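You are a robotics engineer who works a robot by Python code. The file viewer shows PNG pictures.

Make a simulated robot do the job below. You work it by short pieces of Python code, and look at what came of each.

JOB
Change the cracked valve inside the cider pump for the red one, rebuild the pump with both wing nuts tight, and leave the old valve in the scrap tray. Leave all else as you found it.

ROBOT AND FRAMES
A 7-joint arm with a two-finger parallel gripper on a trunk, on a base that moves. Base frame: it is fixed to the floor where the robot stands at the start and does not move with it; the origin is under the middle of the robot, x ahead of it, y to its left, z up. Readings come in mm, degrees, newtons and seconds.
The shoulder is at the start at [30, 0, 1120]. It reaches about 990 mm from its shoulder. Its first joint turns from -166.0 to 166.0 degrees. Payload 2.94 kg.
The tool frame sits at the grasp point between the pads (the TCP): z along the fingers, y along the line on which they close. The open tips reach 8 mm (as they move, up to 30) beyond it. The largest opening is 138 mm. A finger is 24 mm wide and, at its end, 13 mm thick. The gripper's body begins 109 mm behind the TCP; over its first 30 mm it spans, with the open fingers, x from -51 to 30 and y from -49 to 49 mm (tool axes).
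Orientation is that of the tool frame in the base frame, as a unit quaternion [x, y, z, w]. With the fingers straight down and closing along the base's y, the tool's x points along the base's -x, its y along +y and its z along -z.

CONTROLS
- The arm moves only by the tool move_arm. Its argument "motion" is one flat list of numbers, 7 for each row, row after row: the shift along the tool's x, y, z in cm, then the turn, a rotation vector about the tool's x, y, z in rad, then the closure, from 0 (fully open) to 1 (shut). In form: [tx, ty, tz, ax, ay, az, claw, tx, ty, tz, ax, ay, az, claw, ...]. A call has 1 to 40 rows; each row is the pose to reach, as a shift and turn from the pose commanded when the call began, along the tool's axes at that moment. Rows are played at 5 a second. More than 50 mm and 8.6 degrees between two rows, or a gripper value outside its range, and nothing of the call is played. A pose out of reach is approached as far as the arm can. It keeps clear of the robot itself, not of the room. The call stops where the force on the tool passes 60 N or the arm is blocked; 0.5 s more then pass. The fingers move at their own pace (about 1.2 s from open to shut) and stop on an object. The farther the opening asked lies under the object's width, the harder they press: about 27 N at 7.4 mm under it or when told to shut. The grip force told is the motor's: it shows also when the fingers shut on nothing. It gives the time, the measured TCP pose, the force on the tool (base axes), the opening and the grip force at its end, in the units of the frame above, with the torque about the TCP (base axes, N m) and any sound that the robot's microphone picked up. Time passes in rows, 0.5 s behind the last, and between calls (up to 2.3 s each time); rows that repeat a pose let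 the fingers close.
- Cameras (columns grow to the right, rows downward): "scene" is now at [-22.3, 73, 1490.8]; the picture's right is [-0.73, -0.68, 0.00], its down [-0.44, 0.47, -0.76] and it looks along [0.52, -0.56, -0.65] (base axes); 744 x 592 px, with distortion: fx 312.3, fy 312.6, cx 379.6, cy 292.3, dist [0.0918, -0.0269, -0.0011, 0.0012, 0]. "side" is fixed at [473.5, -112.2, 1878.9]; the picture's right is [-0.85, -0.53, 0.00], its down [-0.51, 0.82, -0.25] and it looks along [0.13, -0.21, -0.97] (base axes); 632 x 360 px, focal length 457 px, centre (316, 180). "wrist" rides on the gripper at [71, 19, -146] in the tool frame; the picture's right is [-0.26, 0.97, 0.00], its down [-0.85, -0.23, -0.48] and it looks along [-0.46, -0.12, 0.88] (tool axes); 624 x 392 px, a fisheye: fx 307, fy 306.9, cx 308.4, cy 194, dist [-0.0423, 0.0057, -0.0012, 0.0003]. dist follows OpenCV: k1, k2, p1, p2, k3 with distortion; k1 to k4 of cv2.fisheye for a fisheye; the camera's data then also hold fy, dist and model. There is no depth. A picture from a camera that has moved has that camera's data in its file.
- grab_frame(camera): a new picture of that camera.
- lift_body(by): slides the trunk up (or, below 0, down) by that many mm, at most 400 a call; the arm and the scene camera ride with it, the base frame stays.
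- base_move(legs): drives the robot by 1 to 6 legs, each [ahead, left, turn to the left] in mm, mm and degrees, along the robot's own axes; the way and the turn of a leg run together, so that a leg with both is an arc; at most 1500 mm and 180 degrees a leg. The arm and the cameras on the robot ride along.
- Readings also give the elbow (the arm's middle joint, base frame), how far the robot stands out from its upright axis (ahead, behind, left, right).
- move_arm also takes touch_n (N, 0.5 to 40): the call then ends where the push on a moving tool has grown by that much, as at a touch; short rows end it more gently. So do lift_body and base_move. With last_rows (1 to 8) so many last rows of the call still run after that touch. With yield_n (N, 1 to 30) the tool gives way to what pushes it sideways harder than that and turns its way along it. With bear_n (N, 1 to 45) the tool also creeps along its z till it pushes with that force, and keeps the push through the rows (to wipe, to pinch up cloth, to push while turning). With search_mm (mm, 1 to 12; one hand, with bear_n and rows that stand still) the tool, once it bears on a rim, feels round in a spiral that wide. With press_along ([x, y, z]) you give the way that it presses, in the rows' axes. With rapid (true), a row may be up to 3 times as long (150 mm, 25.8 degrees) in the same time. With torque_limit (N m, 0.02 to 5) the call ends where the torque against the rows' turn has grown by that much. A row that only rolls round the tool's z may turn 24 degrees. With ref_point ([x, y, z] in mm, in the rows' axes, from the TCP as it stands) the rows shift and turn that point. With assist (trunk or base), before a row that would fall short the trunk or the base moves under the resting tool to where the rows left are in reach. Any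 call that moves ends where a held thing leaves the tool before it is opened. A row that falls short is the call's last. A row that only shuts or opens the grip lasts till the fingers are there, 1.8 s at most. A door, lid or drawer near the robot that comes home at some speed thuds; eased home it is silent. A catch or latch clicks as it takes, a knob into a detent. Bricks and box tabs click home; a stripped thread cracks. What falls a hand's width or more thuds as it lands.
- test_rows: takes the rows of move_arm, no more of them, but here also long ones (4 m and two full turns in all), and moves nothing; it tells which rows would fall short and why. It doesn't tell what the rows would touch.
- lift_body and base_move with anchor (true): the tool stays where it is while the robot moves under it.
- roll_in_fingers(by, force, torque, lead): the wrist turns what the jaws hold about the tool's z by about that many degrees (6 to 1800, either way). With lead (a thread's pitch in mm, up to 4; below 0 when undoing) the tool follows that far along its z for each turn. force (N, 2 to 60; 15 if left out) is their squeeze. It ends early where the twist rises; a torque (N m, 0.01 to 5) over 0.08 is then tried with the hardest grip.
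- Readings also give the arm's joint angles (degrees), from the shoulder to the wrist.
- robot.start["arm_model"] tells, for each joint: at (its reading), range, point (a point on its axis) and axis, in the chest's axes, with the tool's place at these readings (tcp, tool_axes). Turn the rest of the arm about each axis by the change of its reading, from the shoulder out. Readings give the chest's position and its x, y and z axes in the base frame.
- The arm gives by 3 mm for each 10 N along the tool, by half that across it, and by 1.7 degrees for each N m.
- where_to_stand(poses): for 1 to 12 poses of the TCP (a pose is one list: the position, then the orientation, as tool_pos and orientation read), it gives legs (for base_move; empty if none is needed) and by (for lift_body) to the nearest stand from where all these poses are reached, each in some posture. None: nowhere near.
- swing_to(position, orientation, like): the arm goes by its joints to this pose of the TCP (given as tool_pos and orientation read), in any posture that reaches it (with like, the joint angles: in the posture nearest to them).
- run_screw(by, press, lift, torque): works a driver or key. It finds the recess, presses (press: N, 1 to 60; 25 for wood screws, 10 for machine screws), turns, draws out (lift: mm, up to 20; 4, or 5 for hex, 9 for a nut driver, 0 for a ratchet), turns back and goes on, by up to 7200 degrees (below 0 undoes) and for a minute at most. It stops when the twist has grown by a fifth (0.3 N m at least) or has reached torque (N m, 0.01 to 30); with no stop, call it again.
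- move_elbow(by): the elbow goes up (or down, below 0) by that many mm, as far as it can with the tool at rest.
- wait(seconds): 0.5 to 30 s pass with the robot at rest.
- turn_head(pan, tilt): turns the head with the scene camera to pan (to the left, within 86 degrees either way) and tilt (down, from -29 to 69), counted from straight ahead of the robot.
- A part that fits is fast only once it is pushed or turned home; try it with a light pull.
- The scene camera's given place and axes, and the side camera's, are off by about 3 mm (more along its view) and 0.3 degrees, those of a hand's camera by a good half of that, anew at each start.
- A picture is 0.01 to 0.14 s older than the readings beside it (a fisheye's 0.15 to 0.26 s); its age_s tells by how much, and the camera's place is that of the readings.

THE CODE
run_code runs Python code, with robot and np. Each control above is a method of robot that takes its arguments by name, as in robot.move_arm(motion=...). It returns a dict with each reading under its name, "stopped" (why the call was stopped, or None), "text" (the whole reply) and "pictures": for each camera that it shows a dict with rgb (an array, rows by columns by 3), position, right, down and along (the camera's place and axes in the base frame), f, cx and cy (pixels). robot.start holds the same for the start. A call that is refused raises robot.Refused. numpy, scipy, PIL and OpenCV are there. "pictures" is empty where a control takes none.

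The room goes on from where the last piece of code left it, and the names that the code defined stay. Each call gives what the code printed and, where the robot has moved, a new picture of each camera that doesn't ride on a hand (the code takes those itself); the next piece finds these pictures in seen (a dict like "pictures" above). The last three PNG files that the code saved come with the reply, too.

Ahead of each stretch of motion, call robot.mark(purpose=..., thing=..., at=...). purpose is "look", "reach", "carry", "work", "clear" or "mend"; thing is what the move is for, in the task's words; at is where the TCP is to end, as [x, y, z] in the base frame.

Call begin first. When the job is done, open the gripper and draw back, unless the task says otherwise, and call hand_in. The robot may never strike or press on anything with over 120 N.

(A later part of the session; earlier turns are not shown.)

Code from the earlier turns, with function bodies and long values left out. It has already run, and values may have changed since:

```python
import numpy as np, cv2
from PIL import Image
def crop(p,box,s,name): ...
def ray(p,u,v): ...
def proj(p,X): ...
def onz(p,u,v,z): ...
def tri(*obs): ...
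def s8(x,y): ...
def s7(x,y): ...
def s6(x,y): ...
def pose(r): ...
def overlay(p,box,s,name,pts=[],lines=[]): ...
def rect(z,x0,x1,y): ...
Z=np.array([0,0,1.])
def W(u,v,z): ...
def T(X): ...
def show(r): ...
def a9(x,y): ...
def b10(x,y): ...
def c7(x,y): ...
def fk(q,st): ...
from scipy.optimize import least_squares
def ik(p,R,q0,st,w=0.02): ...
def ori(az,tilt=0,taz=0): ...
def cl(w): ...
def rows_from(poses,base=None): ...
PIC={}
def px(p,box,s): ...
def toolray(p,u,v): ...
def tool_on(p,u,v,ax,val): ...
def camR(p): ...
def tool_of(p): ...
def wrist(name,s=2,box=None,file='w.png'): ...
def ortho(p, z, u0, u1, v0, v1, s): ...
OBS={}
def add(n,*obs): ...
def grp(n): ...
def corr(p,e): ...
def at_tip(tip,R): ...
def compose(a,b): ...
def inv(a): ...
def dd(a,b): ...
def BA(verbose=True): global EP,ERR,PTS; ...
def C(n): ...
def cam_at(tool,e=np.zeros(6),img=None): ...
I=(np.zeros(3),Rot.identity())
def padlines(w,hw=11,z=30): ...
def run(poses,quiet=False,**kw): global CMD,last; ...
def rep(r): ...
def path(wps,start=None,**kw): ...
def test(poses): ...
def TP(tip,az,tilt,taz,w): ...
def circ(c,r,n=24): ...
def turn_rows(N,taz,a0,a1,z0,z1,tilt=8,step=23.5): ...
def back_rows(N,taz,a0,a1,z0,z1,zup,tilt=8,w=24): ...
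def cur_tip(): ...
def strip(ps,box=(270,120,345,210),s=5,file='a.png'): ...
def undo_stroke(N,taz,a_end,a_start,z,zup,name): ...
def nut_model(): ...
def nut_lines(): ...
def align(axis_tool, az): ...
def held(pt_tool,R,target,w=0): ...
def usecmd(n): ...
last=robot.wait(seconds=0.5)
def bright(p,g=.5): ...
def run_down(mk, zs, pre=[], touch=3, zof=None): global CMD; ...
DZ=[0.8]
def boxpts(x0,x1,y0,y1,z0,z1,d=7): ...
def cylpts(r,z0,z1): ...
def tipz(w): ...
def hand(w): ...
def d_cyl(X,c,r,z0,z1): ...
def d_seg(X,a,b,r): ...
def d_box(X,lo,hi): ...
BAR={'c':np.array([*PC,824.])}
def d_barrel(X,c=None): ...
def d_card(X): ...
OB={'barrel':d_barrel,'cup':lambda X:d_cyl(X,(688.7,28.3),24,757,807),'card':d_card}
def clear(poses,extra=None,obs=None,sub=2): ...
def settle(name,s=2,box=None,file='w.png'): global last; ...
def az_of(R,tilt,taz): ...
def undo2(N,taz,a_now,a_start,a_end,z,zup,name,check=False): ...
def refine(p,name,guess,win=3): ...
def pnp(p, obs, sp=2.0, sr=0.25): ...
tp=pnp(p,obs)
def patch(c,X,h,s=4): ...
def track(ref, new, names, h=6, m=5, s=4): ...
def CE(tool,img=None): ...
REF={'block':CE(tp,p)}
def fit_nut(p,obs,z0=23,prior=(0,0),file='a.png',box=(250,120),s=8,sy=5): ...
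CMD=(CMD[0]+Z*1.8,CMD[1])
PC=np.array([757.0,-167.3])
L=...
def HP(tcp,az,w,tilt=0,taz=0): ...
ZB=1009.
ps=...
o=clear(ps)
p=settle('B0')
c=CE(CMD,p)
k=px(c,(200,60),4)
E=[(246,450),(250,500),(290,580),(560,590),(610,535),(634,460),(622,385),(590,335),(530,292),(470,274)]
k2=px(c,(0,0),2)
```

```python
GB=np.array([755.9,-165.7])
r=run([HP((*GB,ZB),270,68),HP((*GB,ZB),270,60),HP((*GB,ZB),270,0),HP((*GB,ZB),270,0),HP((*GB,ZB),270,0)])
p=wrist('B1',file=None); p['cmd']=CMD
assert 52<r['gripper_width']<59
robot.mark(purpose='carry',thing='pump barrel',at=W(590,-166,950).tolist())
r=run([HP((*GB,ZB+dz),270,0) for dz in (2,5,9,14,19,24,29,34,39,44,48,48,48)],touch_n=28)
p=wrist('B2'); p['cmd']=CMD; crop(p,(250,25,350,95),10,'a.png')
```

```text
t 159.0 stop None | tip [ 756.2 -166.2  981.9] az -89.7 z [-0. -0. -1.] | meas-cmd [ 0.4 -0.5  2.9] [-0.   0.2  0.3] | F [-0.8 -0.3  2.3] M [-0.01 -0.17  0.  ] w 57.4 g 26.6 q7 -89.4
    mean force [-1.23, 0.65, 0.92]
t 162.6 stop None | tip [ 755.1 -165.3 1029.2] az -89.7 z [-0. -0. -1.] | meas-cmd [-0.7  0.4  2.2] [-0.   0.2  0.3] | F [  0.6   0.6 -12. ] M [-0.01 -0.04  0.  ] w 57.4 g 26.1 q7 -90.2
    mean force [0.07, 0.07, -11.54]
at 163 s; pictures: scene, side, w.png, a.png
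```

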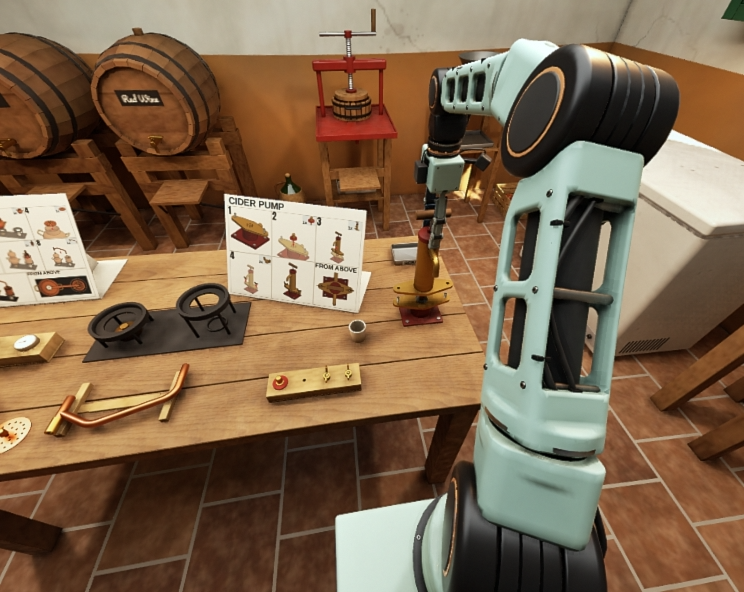

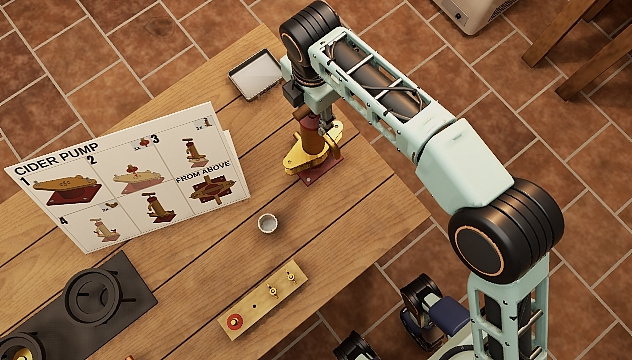

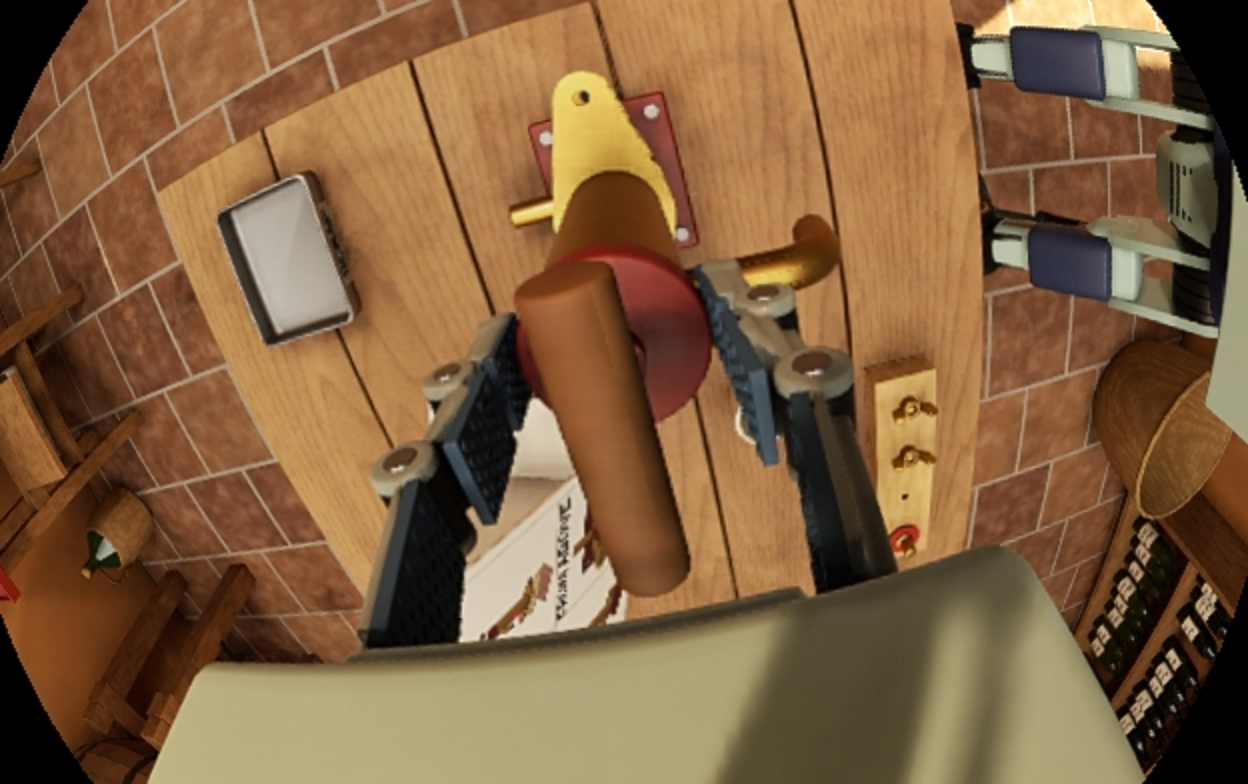

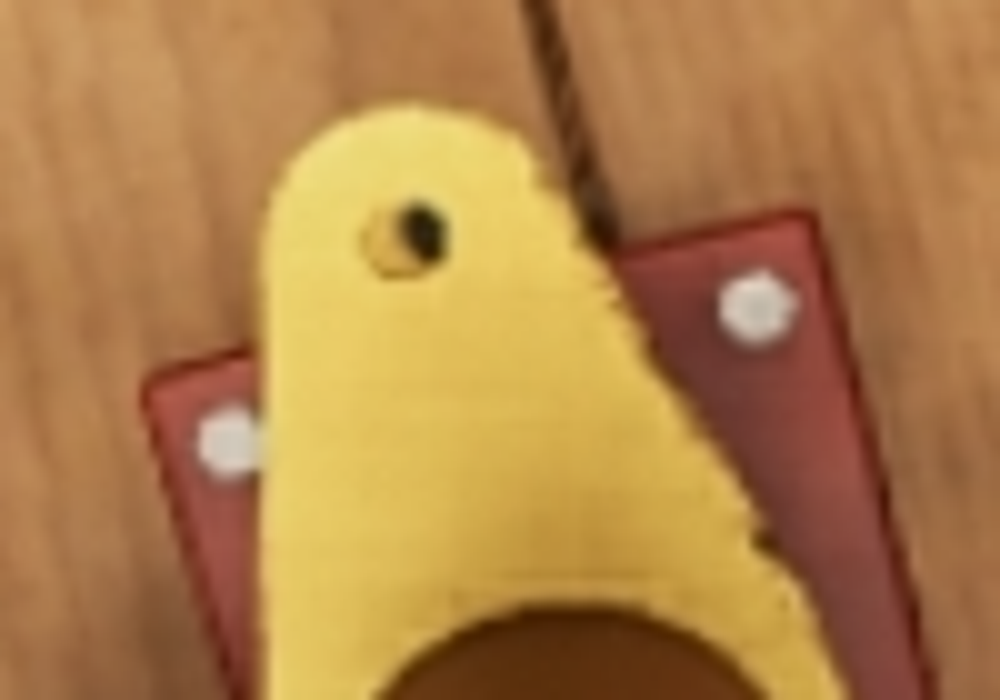

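```python
SB=np.array([590.,-166.])
ps=path([HP((700,-165.8,1058),270,0),HP((625,-166,1035),270,0),HP((*SB,975),270,0)],vmax=26)
r=run(ps)
r,z=run_down(lambda z:HP((*SB,z),270,0),[970,965,961]+list(np.arange(958,940,-1.6)),touch=9)
p=wrist('B3'); p['cmd']=CMD
```

```text
t 164.8 stop None | tip [ 588.9 -165.2  946.6] az -89.8 z [-0. -0. -1.] | meas-cmd [-1.   0.8  1.6] [-0.   0.2  0.2] | F [ -0.6   0.3 -11.4] M [-0.02 -0.05  0.  ] w 57.4 g 26.1 q7 -93.9
t 167.8 stop stopped in row 12: the force on the tool changed by as much as was asked; the commanded pose now lies on the row's line, as far along as the tool got | tip [ 589.1 -165.8  923.6] az -89.7 z [-0. -0. -1.] | meas-cmd [-0.8  0.2  1.3] [-0.   0.2  0.3] | F [ 0.6 -0.2 -7.5] M [ 0.03 -0.01  0.01] w 57.4 g 26.5 q7 -92.8
    stopped in row 12 the force on the tool changed by as much as was asked; the commanded pose now lies on the row's line, as far along as the tool got
   z reached 952.3
at 168 s; pictures: scene, side, w.png
```

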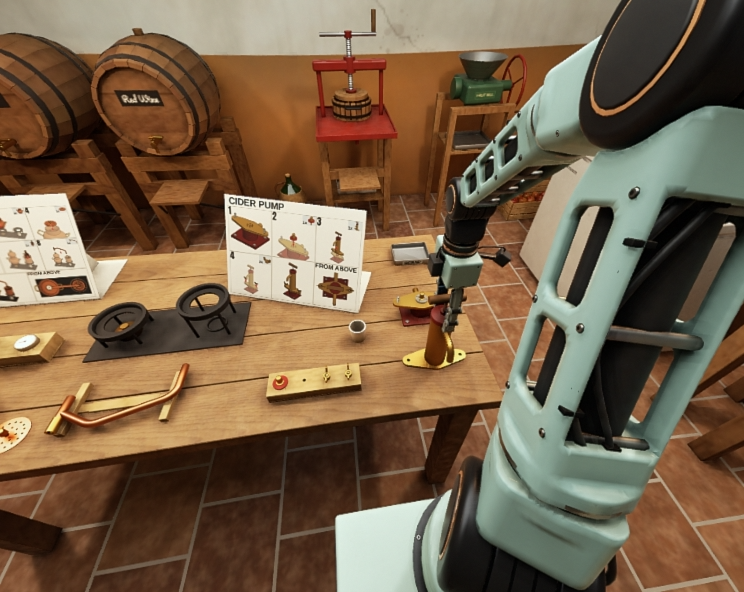

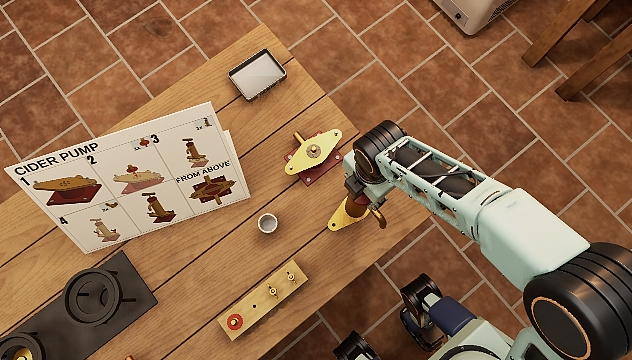

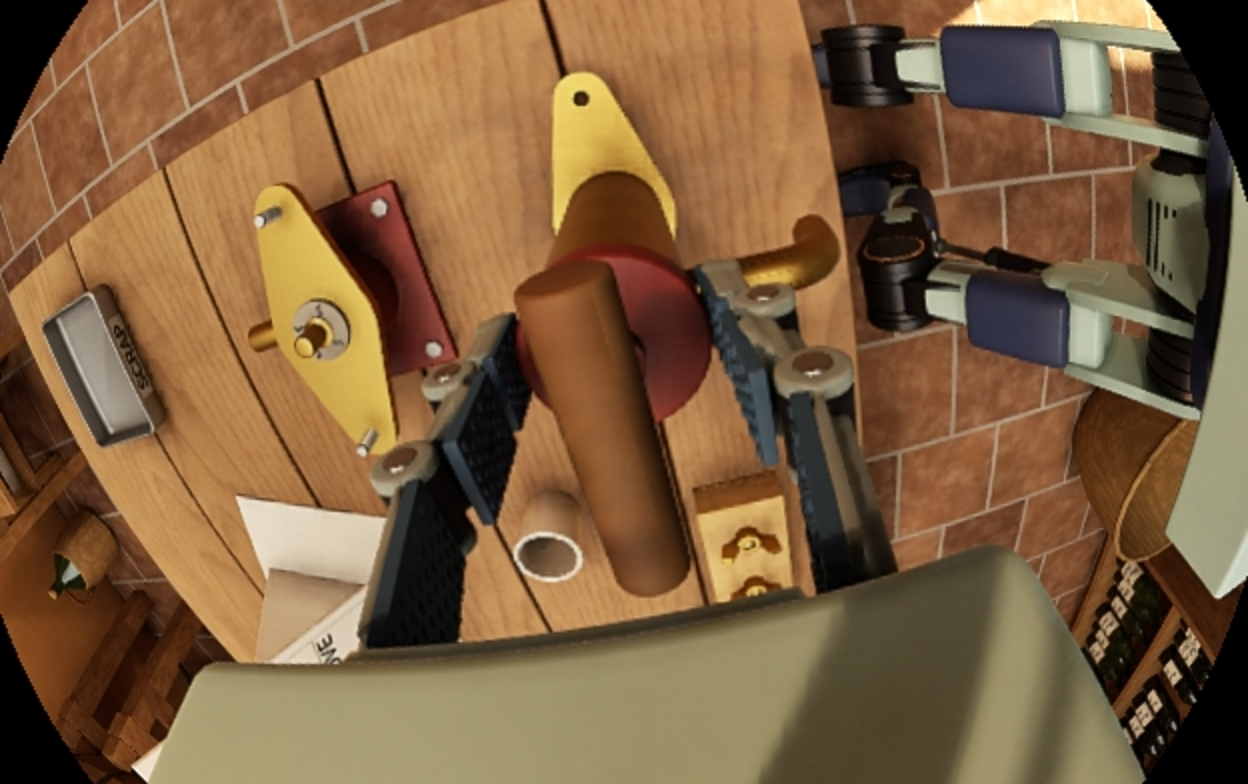

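```python
cB2=CE(PIC['B2']['cmd'],PIC['B2']);cB3=CE(PIC['B3']['cmd'],PIC['B3']);cL4=CE(PIC['L4']['cmd'],PIC['L4']);cR0=CE(PIC['R0']['cmd'],PIC['R0'])
ims=[]
for c in (cB2,cL4,cR0):
    ims.append(ortho(c,783,940,1110,-290,-90,2.4))
Image.fromarray(np.hstack(ims)).save('a.png')
crop(PIC['B3'],(115,80,235,240),6,'b.png')
```

```text
at 168 s; pictures: a.png, b.png
```

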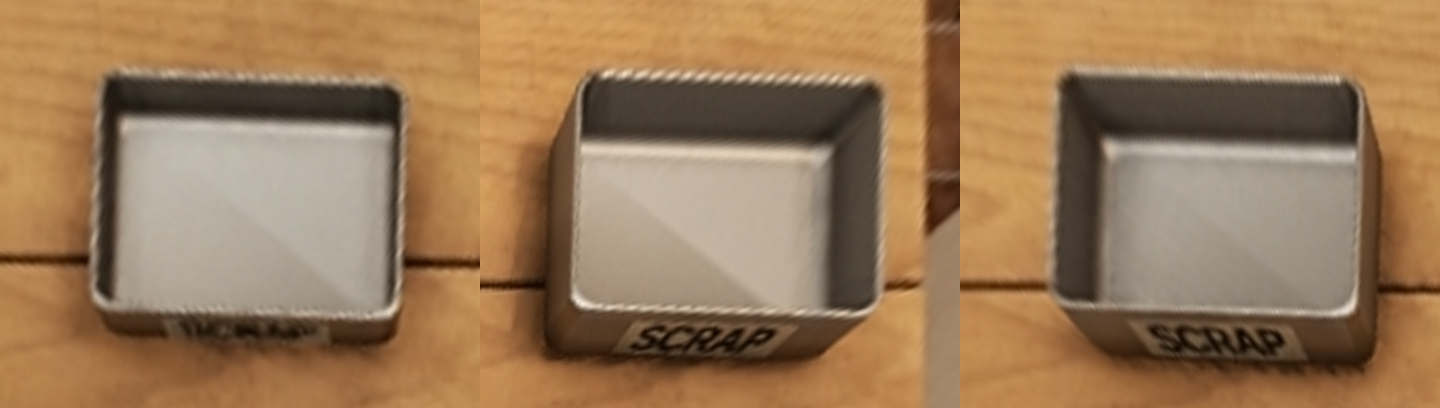

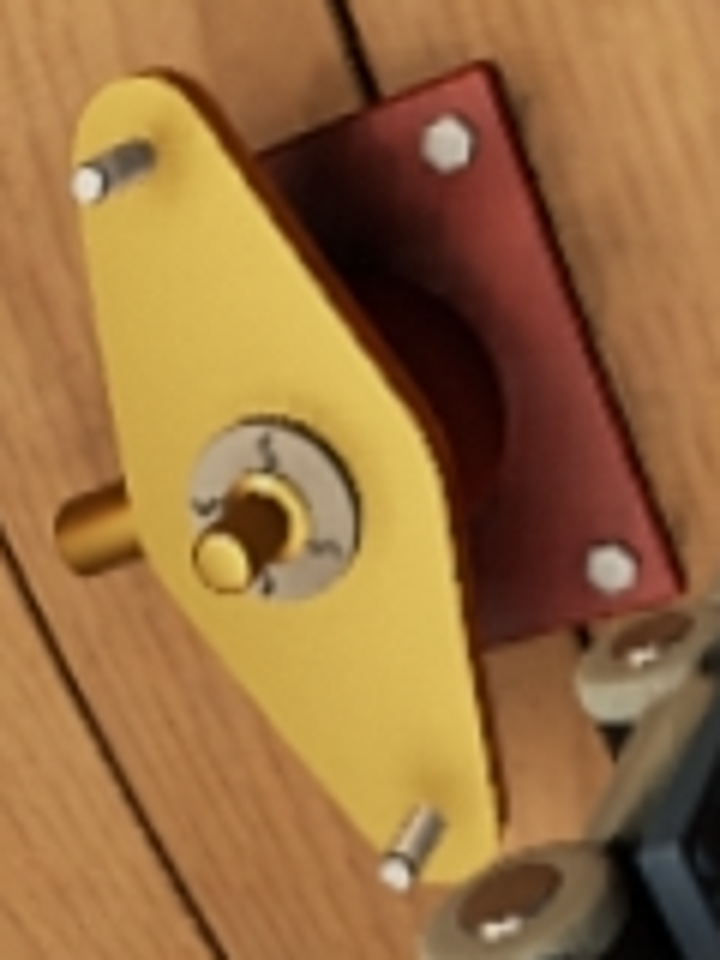

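```python
k=px(cB3,(115,80),6)
print('studs',T(onz(*k(88,184),834)),T(onz(*k(395,873),834)),'knob',T(onz(*k(222,562),841.7)),'bolts',T(onz(*k(447,146),768.7)),T(onz(*k(611,568),768.7)))
ZS=z-2.0
r=run([HP((*SB,ZS),270,0),HP((*SB,ZS),270,0)])
robot.mark(purpose='clear',thing='pump barrel',at=W(*SB,1040).tolist())
BAR['c']=np.array([SB[0],SB[1],824-(ZB-ZS)])
ps=[HP((*SB,ZS),270,76)]+[HP((*SB,ZS+dz),270,76) for dz in (14,44,76)]
print(clear(ps[1:])); r=run(ps)
VC=np.array([756.3,-166.0])
ps=path([HP((600,-166,1062),268,74),HP((680,-166,1055),245,55),HP((745,-166,970),215,36),HP((*VC,886),200,28)],vmax=36)
o=clear(ps); assert o['barrel'][0]>10
robot.mark(purpose='reach',thing='cracked valve',at=W(*VC,856).tolist())
r=run(ps); p=settle('V0'); overlay(CE(CMD,p),(250,100,370,220),8,'a.png',[W(*VC,841.7)],[circ((*VC,819),19)])
```

```text
studs [ 757.29 -236.14  834.  ] [759.22 -95.04 834.  ] knob [ 757.11 -166.01  841.7 ] bolts [ 719.67 -212.35  768.7 ] [ 720.06 -118.17  768.7 ]
t 168.2 stop None | tip [ 589.1 -165.7  923.6] az -89.7 z [-0. -0. -1.] | meas-cmd [-0.8  0.3  3.3] [-0.   0.2  0.3] | F [-1.6  0.1 -2.5] M [ 0.04 -0.04  0.  ] w 57.4 g 26.2 q7 -92.8
clearance {'barrel': (-5.5, 1, [-12.0, 19.0, 24.0]), 'cup': (208.7, 1, [-12.0, -32.0, 29.0]), 'card': (256.5, 1, [-14.0, -61.0, 0.0])}
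{'barrel': (-5.5, 1, [-12.0, 19.0, 24.0]), 'cup': (208.7, 1, [-12.0, -32.0, 29.0]), 'card': (256.5, 1, [-14.0, -61.0, 0.0])}
t 171.3 stop None | tip [ 590.6 -166.8  996. ] az -89.7 z [-0.  0. -1.] | meas-cmd [ 0.7 -0.8 -0.3] [0.1 0.2 0.3] | F [-0.1 -0.1 -0.4] M [0.03 0.01 0.02] w 75.9 g 0.1 q7 -96.4
clearance {'barrel': (29.0, 3, [6.0, 45.0, 27.0]), 'cup': (162.3, 11, [0.0, 27.0, 30.0]), 'card': (149.3, 11, [-51.0, 18.0, -118.0])}
t 174.3 stop None | tip [ 754.9 -167.2  856.8] az -160.0 z [ 0.  0. -1.] | meas-cmd [-1.5 -1.3  0.8] [ 0.1 -0.1 -0. ] | F [-0.5  0.8 -0.6] M [-0.03 -0.01  0.01] w 27.4 g 0.0 q7 -24.6
at 175 s; pictures: scene, side, w.png, a.png
```

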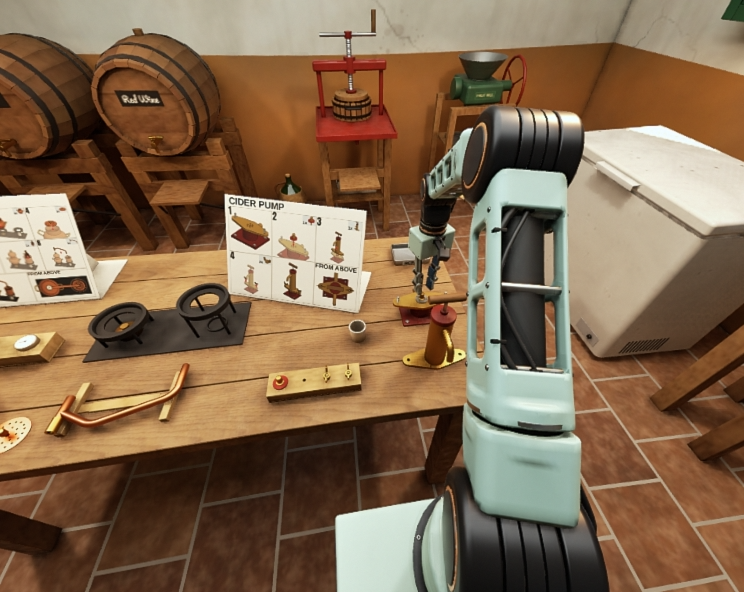

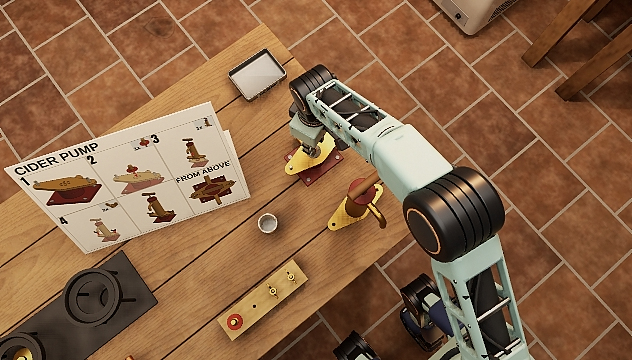

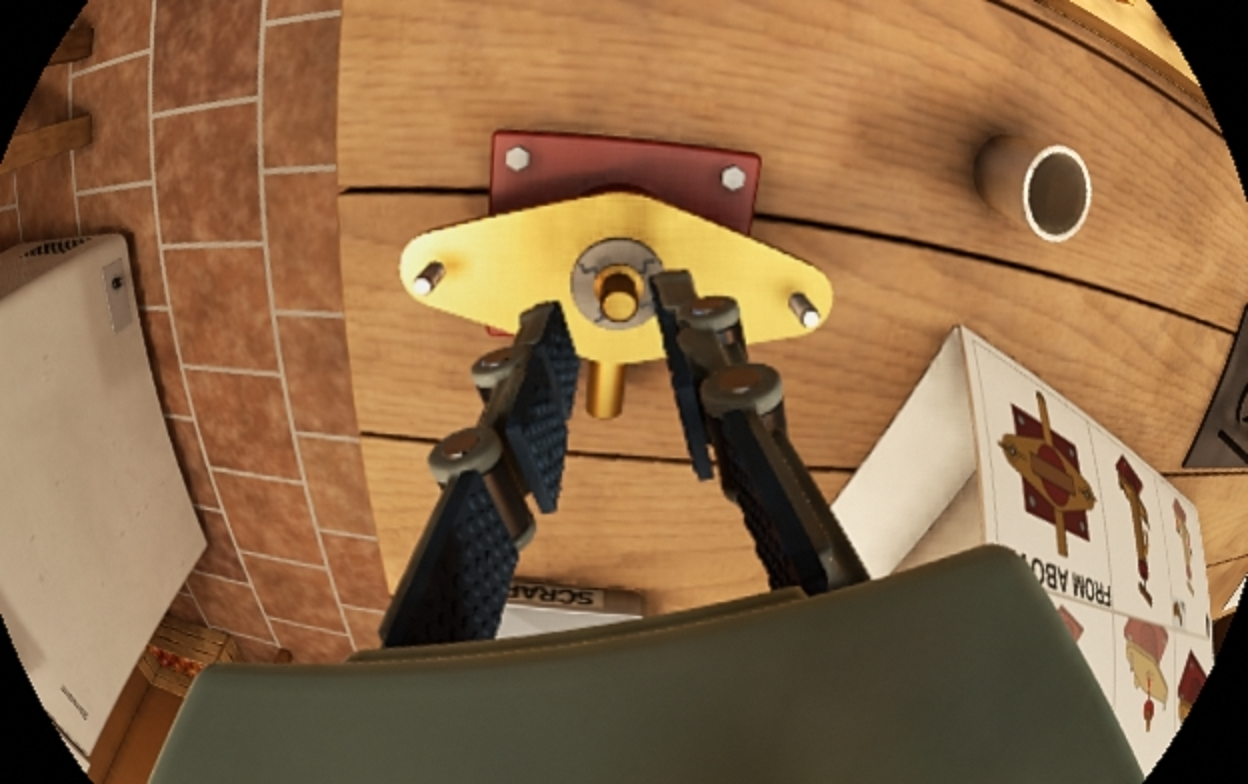

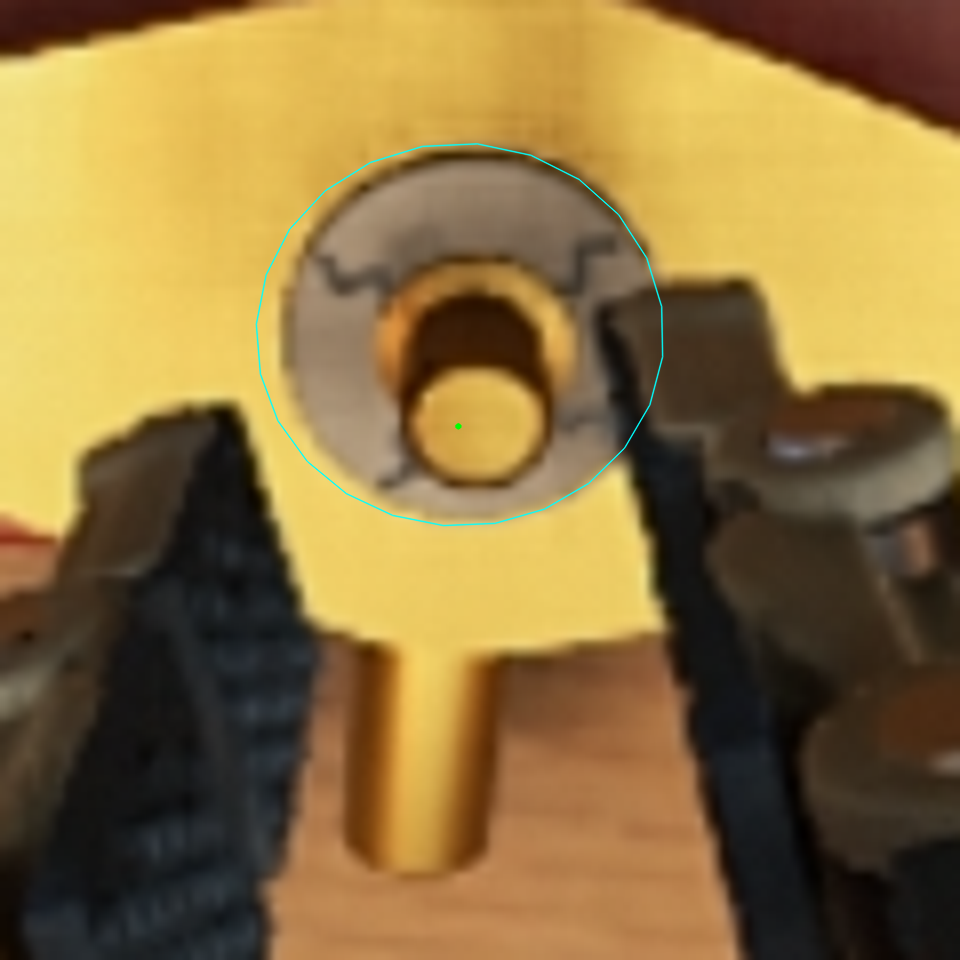

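```python
crop(p,(195,55,295,165),9,'a.png'); crop(p,(340,65,430,175),9,'b.png')
```

```text
at 175 s; pictures: a.png, b.png
```

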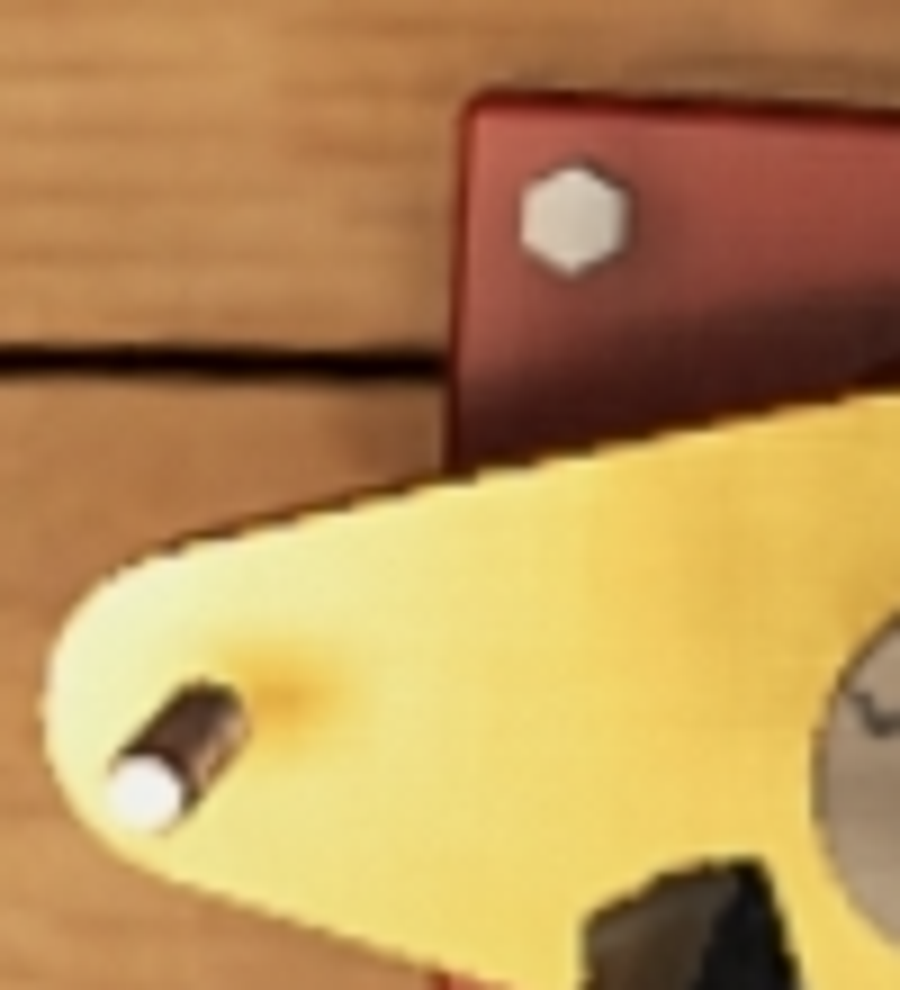

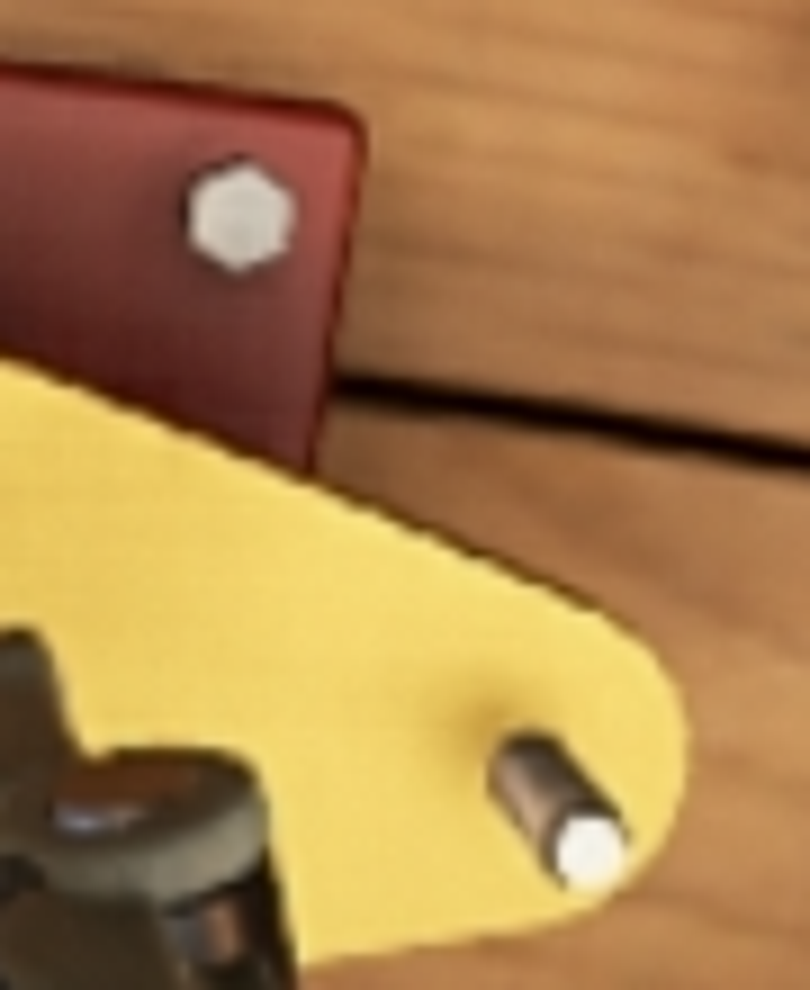

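```python
V0=PIC['V0'];ka=px(V0,(195,55),9);kb=px(V0,(340,65),9);k=px(V0,(250,100),8)
add('bolt3',ka(573,219));add('nutR',ka(146,794));add('bolt1',kb(241,216));add('nutL',kb(590,853));add('vknob',k(478,425));add('vdisc',k(476,338))
usecmd('B3');usecmd('B0');k3=px(PIC['B3'],(115,80),6)
add('nutR',k3(88,184));add('nutL',k3(395,873));add('vknob',k3(222,562));add('bolt3',k3(447,146));add('bolt1',k3(611,568));add('vdisc',k3(273,513))
k0=px(PIC['B0'],(250,25),10); add('nutR',k0(421,254));add('bolt3',k0(789,338));add('bolt4',k0(201,490),px(PIC['R0'],(250,110),8)(169,287));add('bolt1',(PIC['B0'],345.3,126.8))
kr=px(PIC['R0'],(250,110),8); add('nutR',kr(467,353));add('bolt3',kr(813,125))
add('cup',(V0,528.6,96))
for n in list(OBS):
    OBS[n].pop('L1',None); OBS[n].pop('L7',None)
import inspect
ERR0=dict(ERR);PTS0=dict(PTS)
def BA2():
    global ERR,PTS,EP
    names=[n for n in OBS if len(OBS[n])>1];G=['side','scene','wrist']
    X0=np.array([tri(*[(PIC[c],*uv) for c,uv in OBS[n].items()])[0] for n in names])
    sig={'side':[3,3,5,.3,.3,.3],'scene':[3,3,5,.3,.3,.3],'wrist':[1,1,2,.17,.17,.17]}
    cams=sorted({c for n in names for c in OBS[n]}); o=18+6*len(cams)
    idxs={c:[i for i,n in enumerate(names) if c in OBS[n]] for c in cams}; uvs={c:np.array([OBS[names[i]][c] for i in idxs[c]]) for c in cams}
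    def f(x):
        E={g:x[6*i:6*i+6] for i,g in enumerate(G)};X=x[o:].reshape(-1,3);out=[E[g]/sig[g] for g in G]
        out.append((x[18:o].reshape(-1,6)/[1.5,1.5,1.5,.2,.2,.2]).ravel())
        for j,c in enumerate(cams): out.append(((proj(corr(PIC[c],E[grp(c)]+x[18+6*j:24+6*j]),X[idxs[c]])-uvs[c])/0.3).ravel())
        # the fingertips' centre is a known point of the wrist picture
        out.append((proj(cam_at(I,E['wrist']),[0,0,30.])[0]-proj(cam_at(I),[0,0,30.])[0])/.5)
        return np.concatenate(out)
    s=least_squares(f,np.r_[np.zeros(o),X0.ravel()],loss='soft_l1',max_nfev=25)
    ERR={g:s.x[6*i:6*i+6] for i,g in enumerate(G)};EP={c:s.x[18+6*j:24+6*j] for j,c in enumerate(cams)};PTS={n:T(s.x[o+3*i:o+3+3*i]) for i,n in enumerate(names)}
    print(ERR['wrist']); 
    for c in cams: print(c,EP[c])
    for n in names: print(n,PTS[n].round(1),{c:round(float(np.linalg.norm(proj(C(c),W(*PTS[n]))[0]-uv)),1) for c,uv in OBS[n].items()})
BA2()
```

```text
[-0.18 -0.1  -1.1  -0.19  0.08 -0.01]
B0 [-0.86  0.98 -0.19 -0.12  0.07 -0.06]
B3 [-0.08  0.82  0.56 -0.05  0.03 -0.27]
L2 [ 0.27 -0.71 -3.37  0.02 -0.13 -0.08]
L4 [-1.23 -1.36 -0.26  0.01 -0.01  0.04]
L6 [ 1.99  0.57  0.2  -0.05  0.09  0.77]
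Lfree [ 1.31  0.09  1.25 -0.02  0.14  0.02]
P1 [ 2.32  0.38  0.84 -0.04  0.23 -0.12]
P2b [-1.04  5.2  -2.22 -0.06 -0.11  0.08]
R0 [ 0.45  0.45  0.49 -0.27 -0.02  0.07]
V0 [-0.39  0.67  0.82 -0.08  0.02  0.  ]
sc0 [-0.05  0.08  0.09 -0.01  0.03  0.  ]
sc1 [-0.19 -0.01  0.31 -0.05  0.08 -0.05]
sd [-0.09  0.24 -1.32  0.    0.06  0.07]
c1 [586.6  37.1 790.7] {'sc0': 0.5, 'sd': 0.1, 'sc1': 0.3, 'L2': 0.1, 'P2b': 0.2, 'P1': 0.2}
c2 [527.4  37.5 790.7] {'sc0': 0.2, 'sd': 0.2, 'sc1': 0.1, 'L2': 0.1, 'P2b': 0.1, 'P1': 0.2}
c3 [528.1 256.6 791.3] {'sc0': 0.1, 'sd': 0.1, 'sc1': 0.1, 'P2b': 0.2, 'P1': 0.2}
c4 [587.7 257.  791. ] {'sc0': 0.2, 'sd': 0.4, 'sc1': 0.5, 'P2b': 0.2, 'P1': 0.4}
hole [557.6 172.1 790.8] {'sc0': 0.2, 'sd': 0.2, 'sc1': 0.1, 'P2b': 0.1, 'P1': 0.0}
peg1 [556.5 117.  802.2] {'sc0': 0.1, 'sd': 0.2, 'sc1': 0.3, 'P2b': 0.6, 'P1': 0.6}
peg2 [557.1  65.3 800.4] {'sc0': 0.1, 'sd': 0.7, 'sc1': 0.5, 'L2': 0.3, 'P2b': 0.3, 'P1': 0.4}
knob [557.7 226.8 816.4] {'sc0': 0.3, 'sd': 0.1, 'sc1': 0.2, 'P2b': 0.1, 'P1': 0.1}
disc [558.1 227.4 793.9] {'sc0': 0.2, 'sd': 0.2, 'sc1': 0.1, 'P2b': 0.0}
cup [688.5  29.3 809.4] {'sd': 0.5, 'sc1': 0.8, 'L2': 0.1, 'L6': 0.1, 'Lfree': 0.0, 'V0': 0.0}
bolt1 [ 718.6 -117.3  771. ] {'sc1': 0.2, 'sd': 0.1, 'L2': 0.2, 'P2b': 0.5, 'L6': 0.1, 'P1': 0.2, 'V0': 0.2, 'B3': 0.3, 'B0': 0.1}
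bolt2 [ 794.7 -116.8  771.6] {'sd': 0.2, 'L2': 0.1, 'L4': 0.1, 'P1': 1.0}
pc2 [ 705.  -220.8  773.4] {'sc1': 0.2, 'sd': 0.2}
nutL [756.8 -94.4 835.8] {'sc1': 0.3, 'sd': 0.2, 'L2': 0.3, 'P2b': 0.3, 'L6': 0.1, 'L4': 0.1, 'P1': 0.3, 'V0': 0.3, 'B3': 0.2}
nutR [ 756.  -234.3  836.1] {'sc1': 0.1, 'sd': 0.2, 'L6': 0.4, 'Lfree': 0.1, 'P1': 0.6, 'V0': 0.1, 'B3': 0.3, 'B0': 0.3, 'R0': 0.2}
cap [ 751.9 -161.9 1005. ] {'sc1': 0.2, 'sd': 0.1}
hL [ 754.5 -123.1 1056.8] {'sc1': 0.3, 'sd': 0.2}
hR [ 753.3 -203.4 1055.8] {'sc1': 0.3, 'sd': 0.2}
tcorner [ 457.9 -299.6  762.1] {'sd': 1.2, 'sc1': 1.2, 'L2': 0.1}
bolt3 [ 718.2 -211.2  771.6] {'P2b': 0.1, 'L6': 0.2, 'sc1': 0.3, 'P1': 0.2, 'V0': 0.1, 'B3': 0.1, 'B0': 0.1, 'R0': 0.3}
vknob [ 757.3 -164.1  840.4] {'V0': 0.1, 'B3': 0.2}
vdisc [ 756.5 -164.2  819.8] {'V0': 0.1, 'B3': 0.2}
bolt4 [ 794.  -211.6  771.2] {'B0': 0.1, 'R0': 0.1}
at 175 s; pictures: none, as the robot has not moved
```

```python
def obs_of(name): return [(n,(PIC[name],*OBS[n][name])) for n in OBS if name in OBS[n] and n in PTS]
def anchor(tp,rot=False):
    global CMD,SHIFT
    d=tp[0]-CMD[0]; SHIFT=SHIFT+T(d); CMD=(tp[0],tp[1] if rot else CMD[1])
    DZ[0]=float(np.mean([dd(pose(last),CMD)[0][2]])); print('anchored by',T(d),'reading-cmd',dd(pose(last),CMD)[0])
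SHIFT=np.zeros(3)
tv=pnp(V0,obs_of('V0')); REF['pump']=CE(tv,V0); anchor(tv)
SBn=np.array([*SB,ZS])+SHIFT; GBn=np.array([*GB,ZB])+SHIFT; BAR['c']=BAR['c']+SHIFT; print(SBn,GBn)
VC=(PTS['nutL']+PTS['nutR'])[:2]/2; print('stud mid',VC,'disc',PTS['vdisc'],'knob',T(onz(*px(REF['pump'],(250,100),8)(478,425),842.5)))
VC=np.array([756.5,-164.25]); ZV=829.+30
r=run([HP((*VC,876),200,24),HP((*VC,866),200,22),HP((*VC,ZV),200,22),HP((*VC,ZV),200,0),HP((*VC,ZV),200,0),HP((*VC,ZV),200,0)])
p=wrist('V1',file=None); p['cmd']=CMD; crop(p,(250,100,370,220),8,'a.png')
assert 9<r['gripper_width']<15
robot.mark(purpose='carry',thing='cracked valve',at=W(1005,-192,805).tolist())
r=run([HP((*VC,ZV+dz),200,0) for dz in (3,8,13,18,23,28,33,38)],touch_n=15)
p=settle('V2'); crop(p,(250,100,370,220),8,'b.png')
```

```text
pnp shift [ 1.26 -0.25 -0.34] rot [ 0.04 -0.06  0.01] res px [0.  0.2 0.3 0.1 0.1 0.1 0.1]
anchored by [ 1.26 -0.25 -0.34] reading-cmd [-2.7  -1.17  1.04]
[ 591.26 -166.25  949.96] [ 757.16 -165.95 1008.66]
stud mid [ 756.42 -164.35] disc [ 756.53 -164.19  819.84] knob [ 756.43 -164.2   842.5 ]
t 176.7 stop None | tip [ 754.  -165.1  828.5] az -159.9 z [ 0.  0. -1.] | meas-cmd [-2.6 -0.8 -0.5] [ 0.  -0.1  0.1] | F [-0.4 -0.8 -0.1] M [-0.04 -0.01 -0.02] w 12.5 g 27.4 q7 -24.1
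    mean force [0.2, -1.34, 0.11]
t 178.7 stop None | tip [ 755.7 -162.1  868.3] az -159.9 z [ 0.  0. -1.] | meas-cmd [-0.8  2.1  1.3] [ 0.1 -0.1  0.1] | F [ 0.9 -0.7  0.1] M [-0.04  0.02  0.02] w 12.5 g 27.0 q7 -24.4
at 179 s; pictures: scene, side, a.png, w.png, b.png
```

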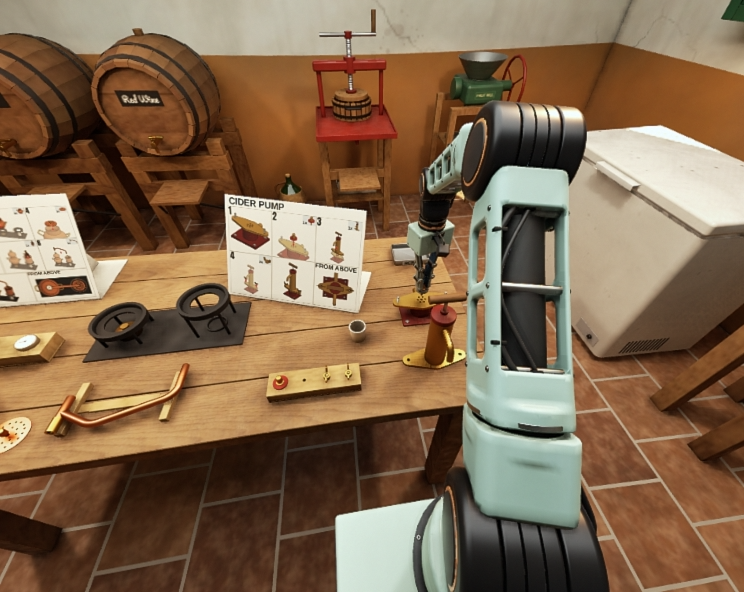

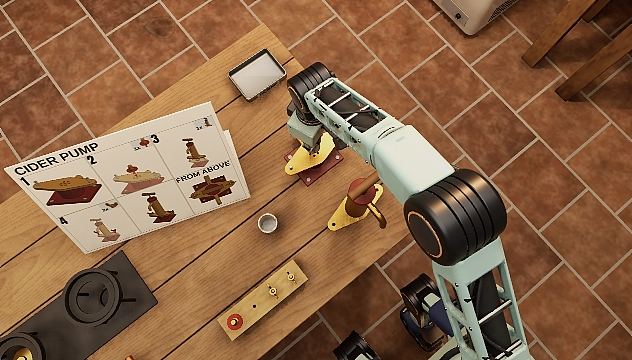

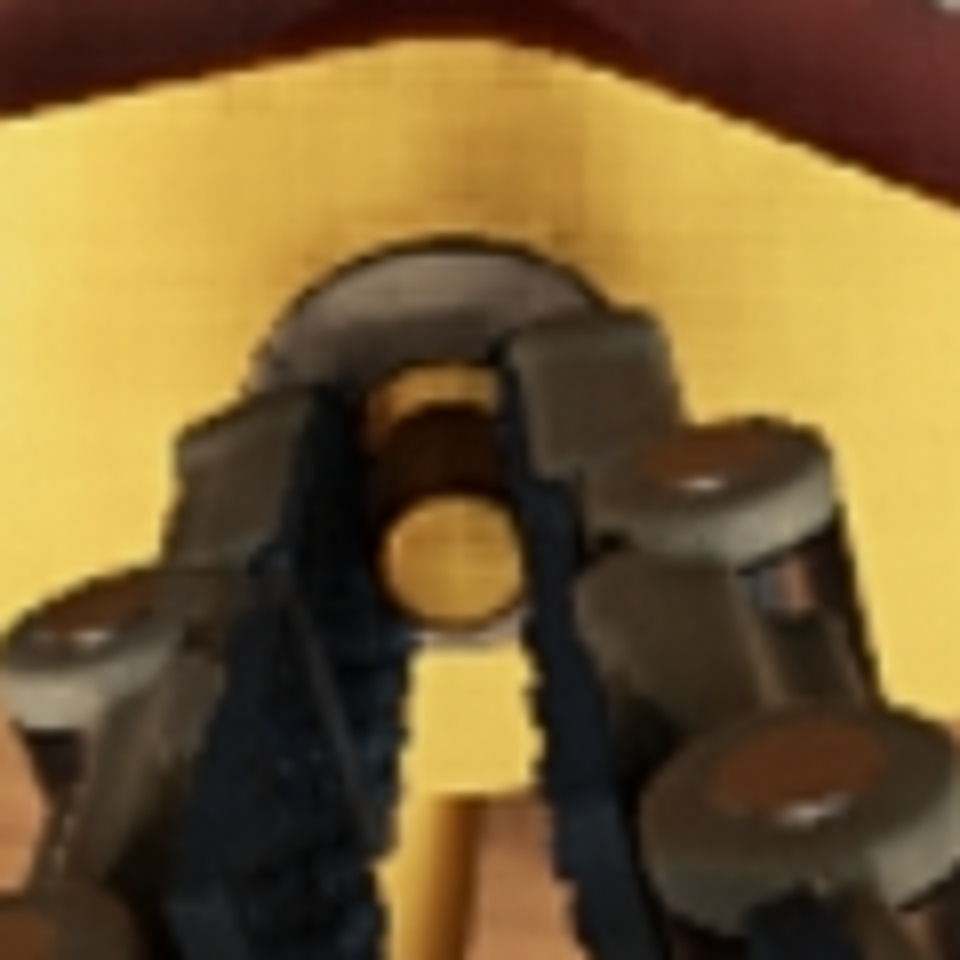

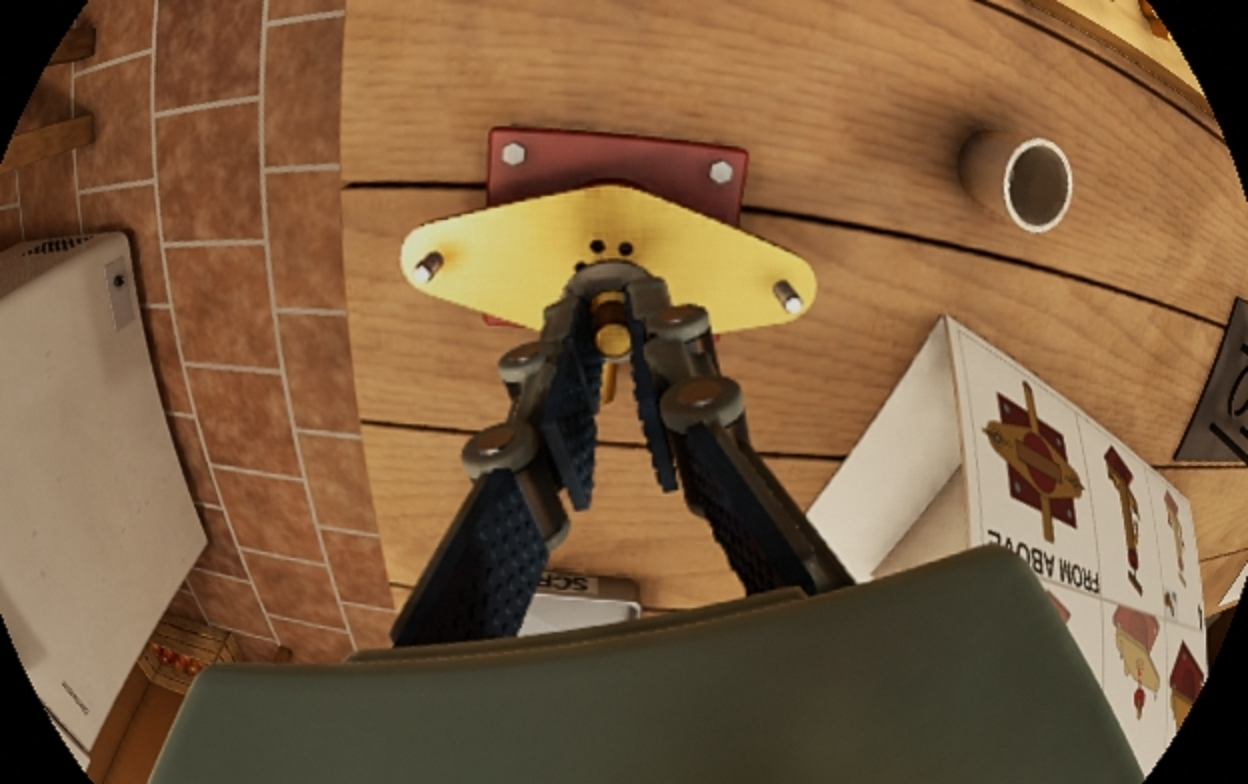

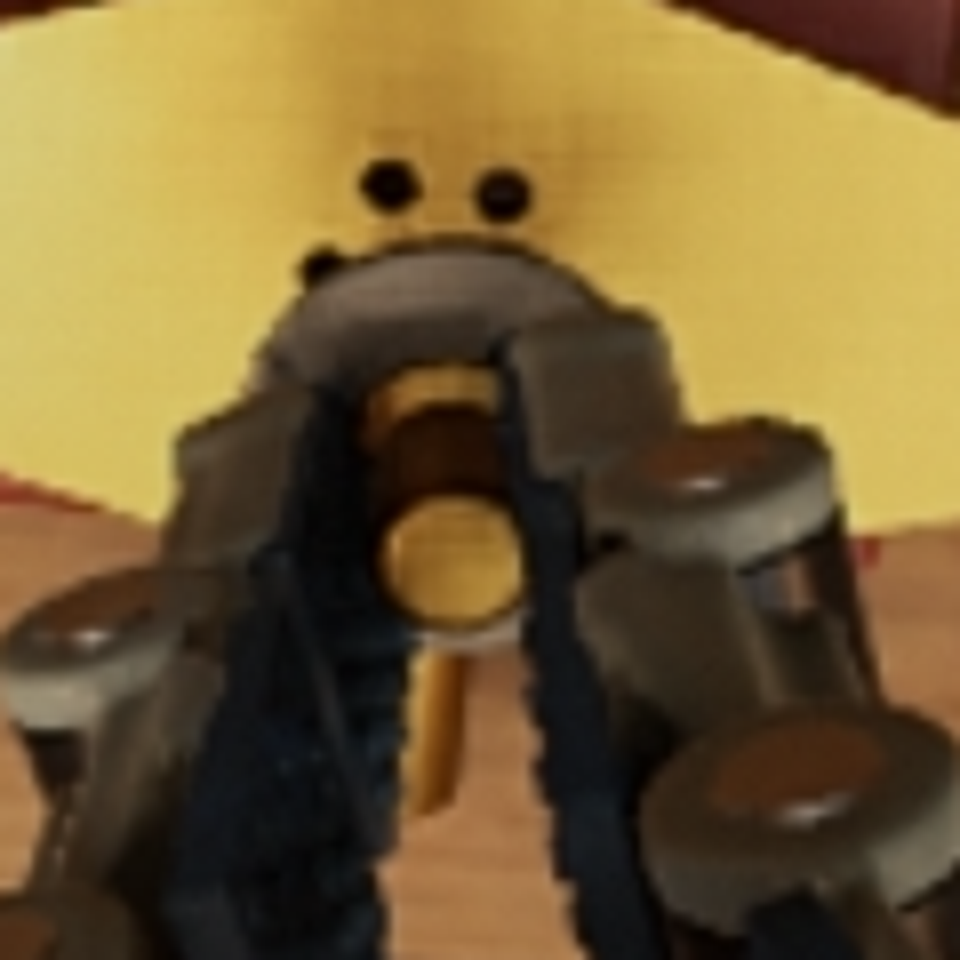

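```python
def d_tray(X):
    return np.min([d_box(X,(980,-258,760),(983,-129,787)),d_box(X,(1077,-258,760),(1080,-129,787)),d_box(X,(980,-258,760),(1080,-255,787)),d_box(X,(980,-132,760),(1080,-129,787))],0)
def d_base(X): return np.min([d_box(X,(720,-252,808),(793,-77,818)),d_cyl(X,PTS['nutL'],3,818,836),d_cyl(X,PTS['nutR'],3,818,836),d_seg(X,(780,-164,790),(835,-164,790),9)],0)
OB2=dict(OB,tray=d_tray,base=d_base)
a=np.linspace(0,6.28,20); VAL=np.vstack([np.stack([18*np.cos(a),18*np.sin(a),0*a+41.5],1),[[0,0,z] for z in (50,60,68)]])
TR=(1020,-192)
ps=path([TP((850,-174,884),194,16,180,0),TP((970,-188,862),184,33,180,0),TP((1015,-192,825),180,38,180,0),TP((*TR,805),180,38,180,0)],vmax=34)
dn=[TP((*TR,z),180,38,180,0) for z in np.arange(802,776,-2)]
print(len(ps)); clear(ps+dn[:9],VAL,OB2); test(ps+dn)
q=np.array(last['joint angles'],float)
for P,R_,c in ps+dn[:9]: q,e=ik(P,R_,q,last)
print(q,e,T(np.array(fk(q,last)[2])))
crop(seen['scene'],(390,260,470,330),10,'a.png')
```

```text
9
clearance {'barrel': (65.1, 1, [98.0, 42.0, -138.0]), 'cup': (174.3, 1, [-1.0, 18.0, 42.0]), 'card': (113.4, 6, [-30.0, 44.0, -109.0]), 'tray': (14.6, 18, [14.0, 21.0, 5.0]), 'base': (13.9, 1, [0.0, 0.0, 68.0])}
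every row is in reach
[ 13.87  74.36   8.91  48.82   0.44  19.87 -14.62] 4.4839051184939305e-05 [[ 176.42  -74.35  979.5 ]
 [ 176.42  -74.35 1119.5 ]
 [ 277.45  -99.2  1148.61]
 [ 523.22 -154.08 1184.08]
 [ 634.59 -171.53 1152.08]
 [ 834.03 -191.96 1023.96]
 [ 877.15 -192.02  968.81]]
at 179 s; pictures: scene, side, a.png
```

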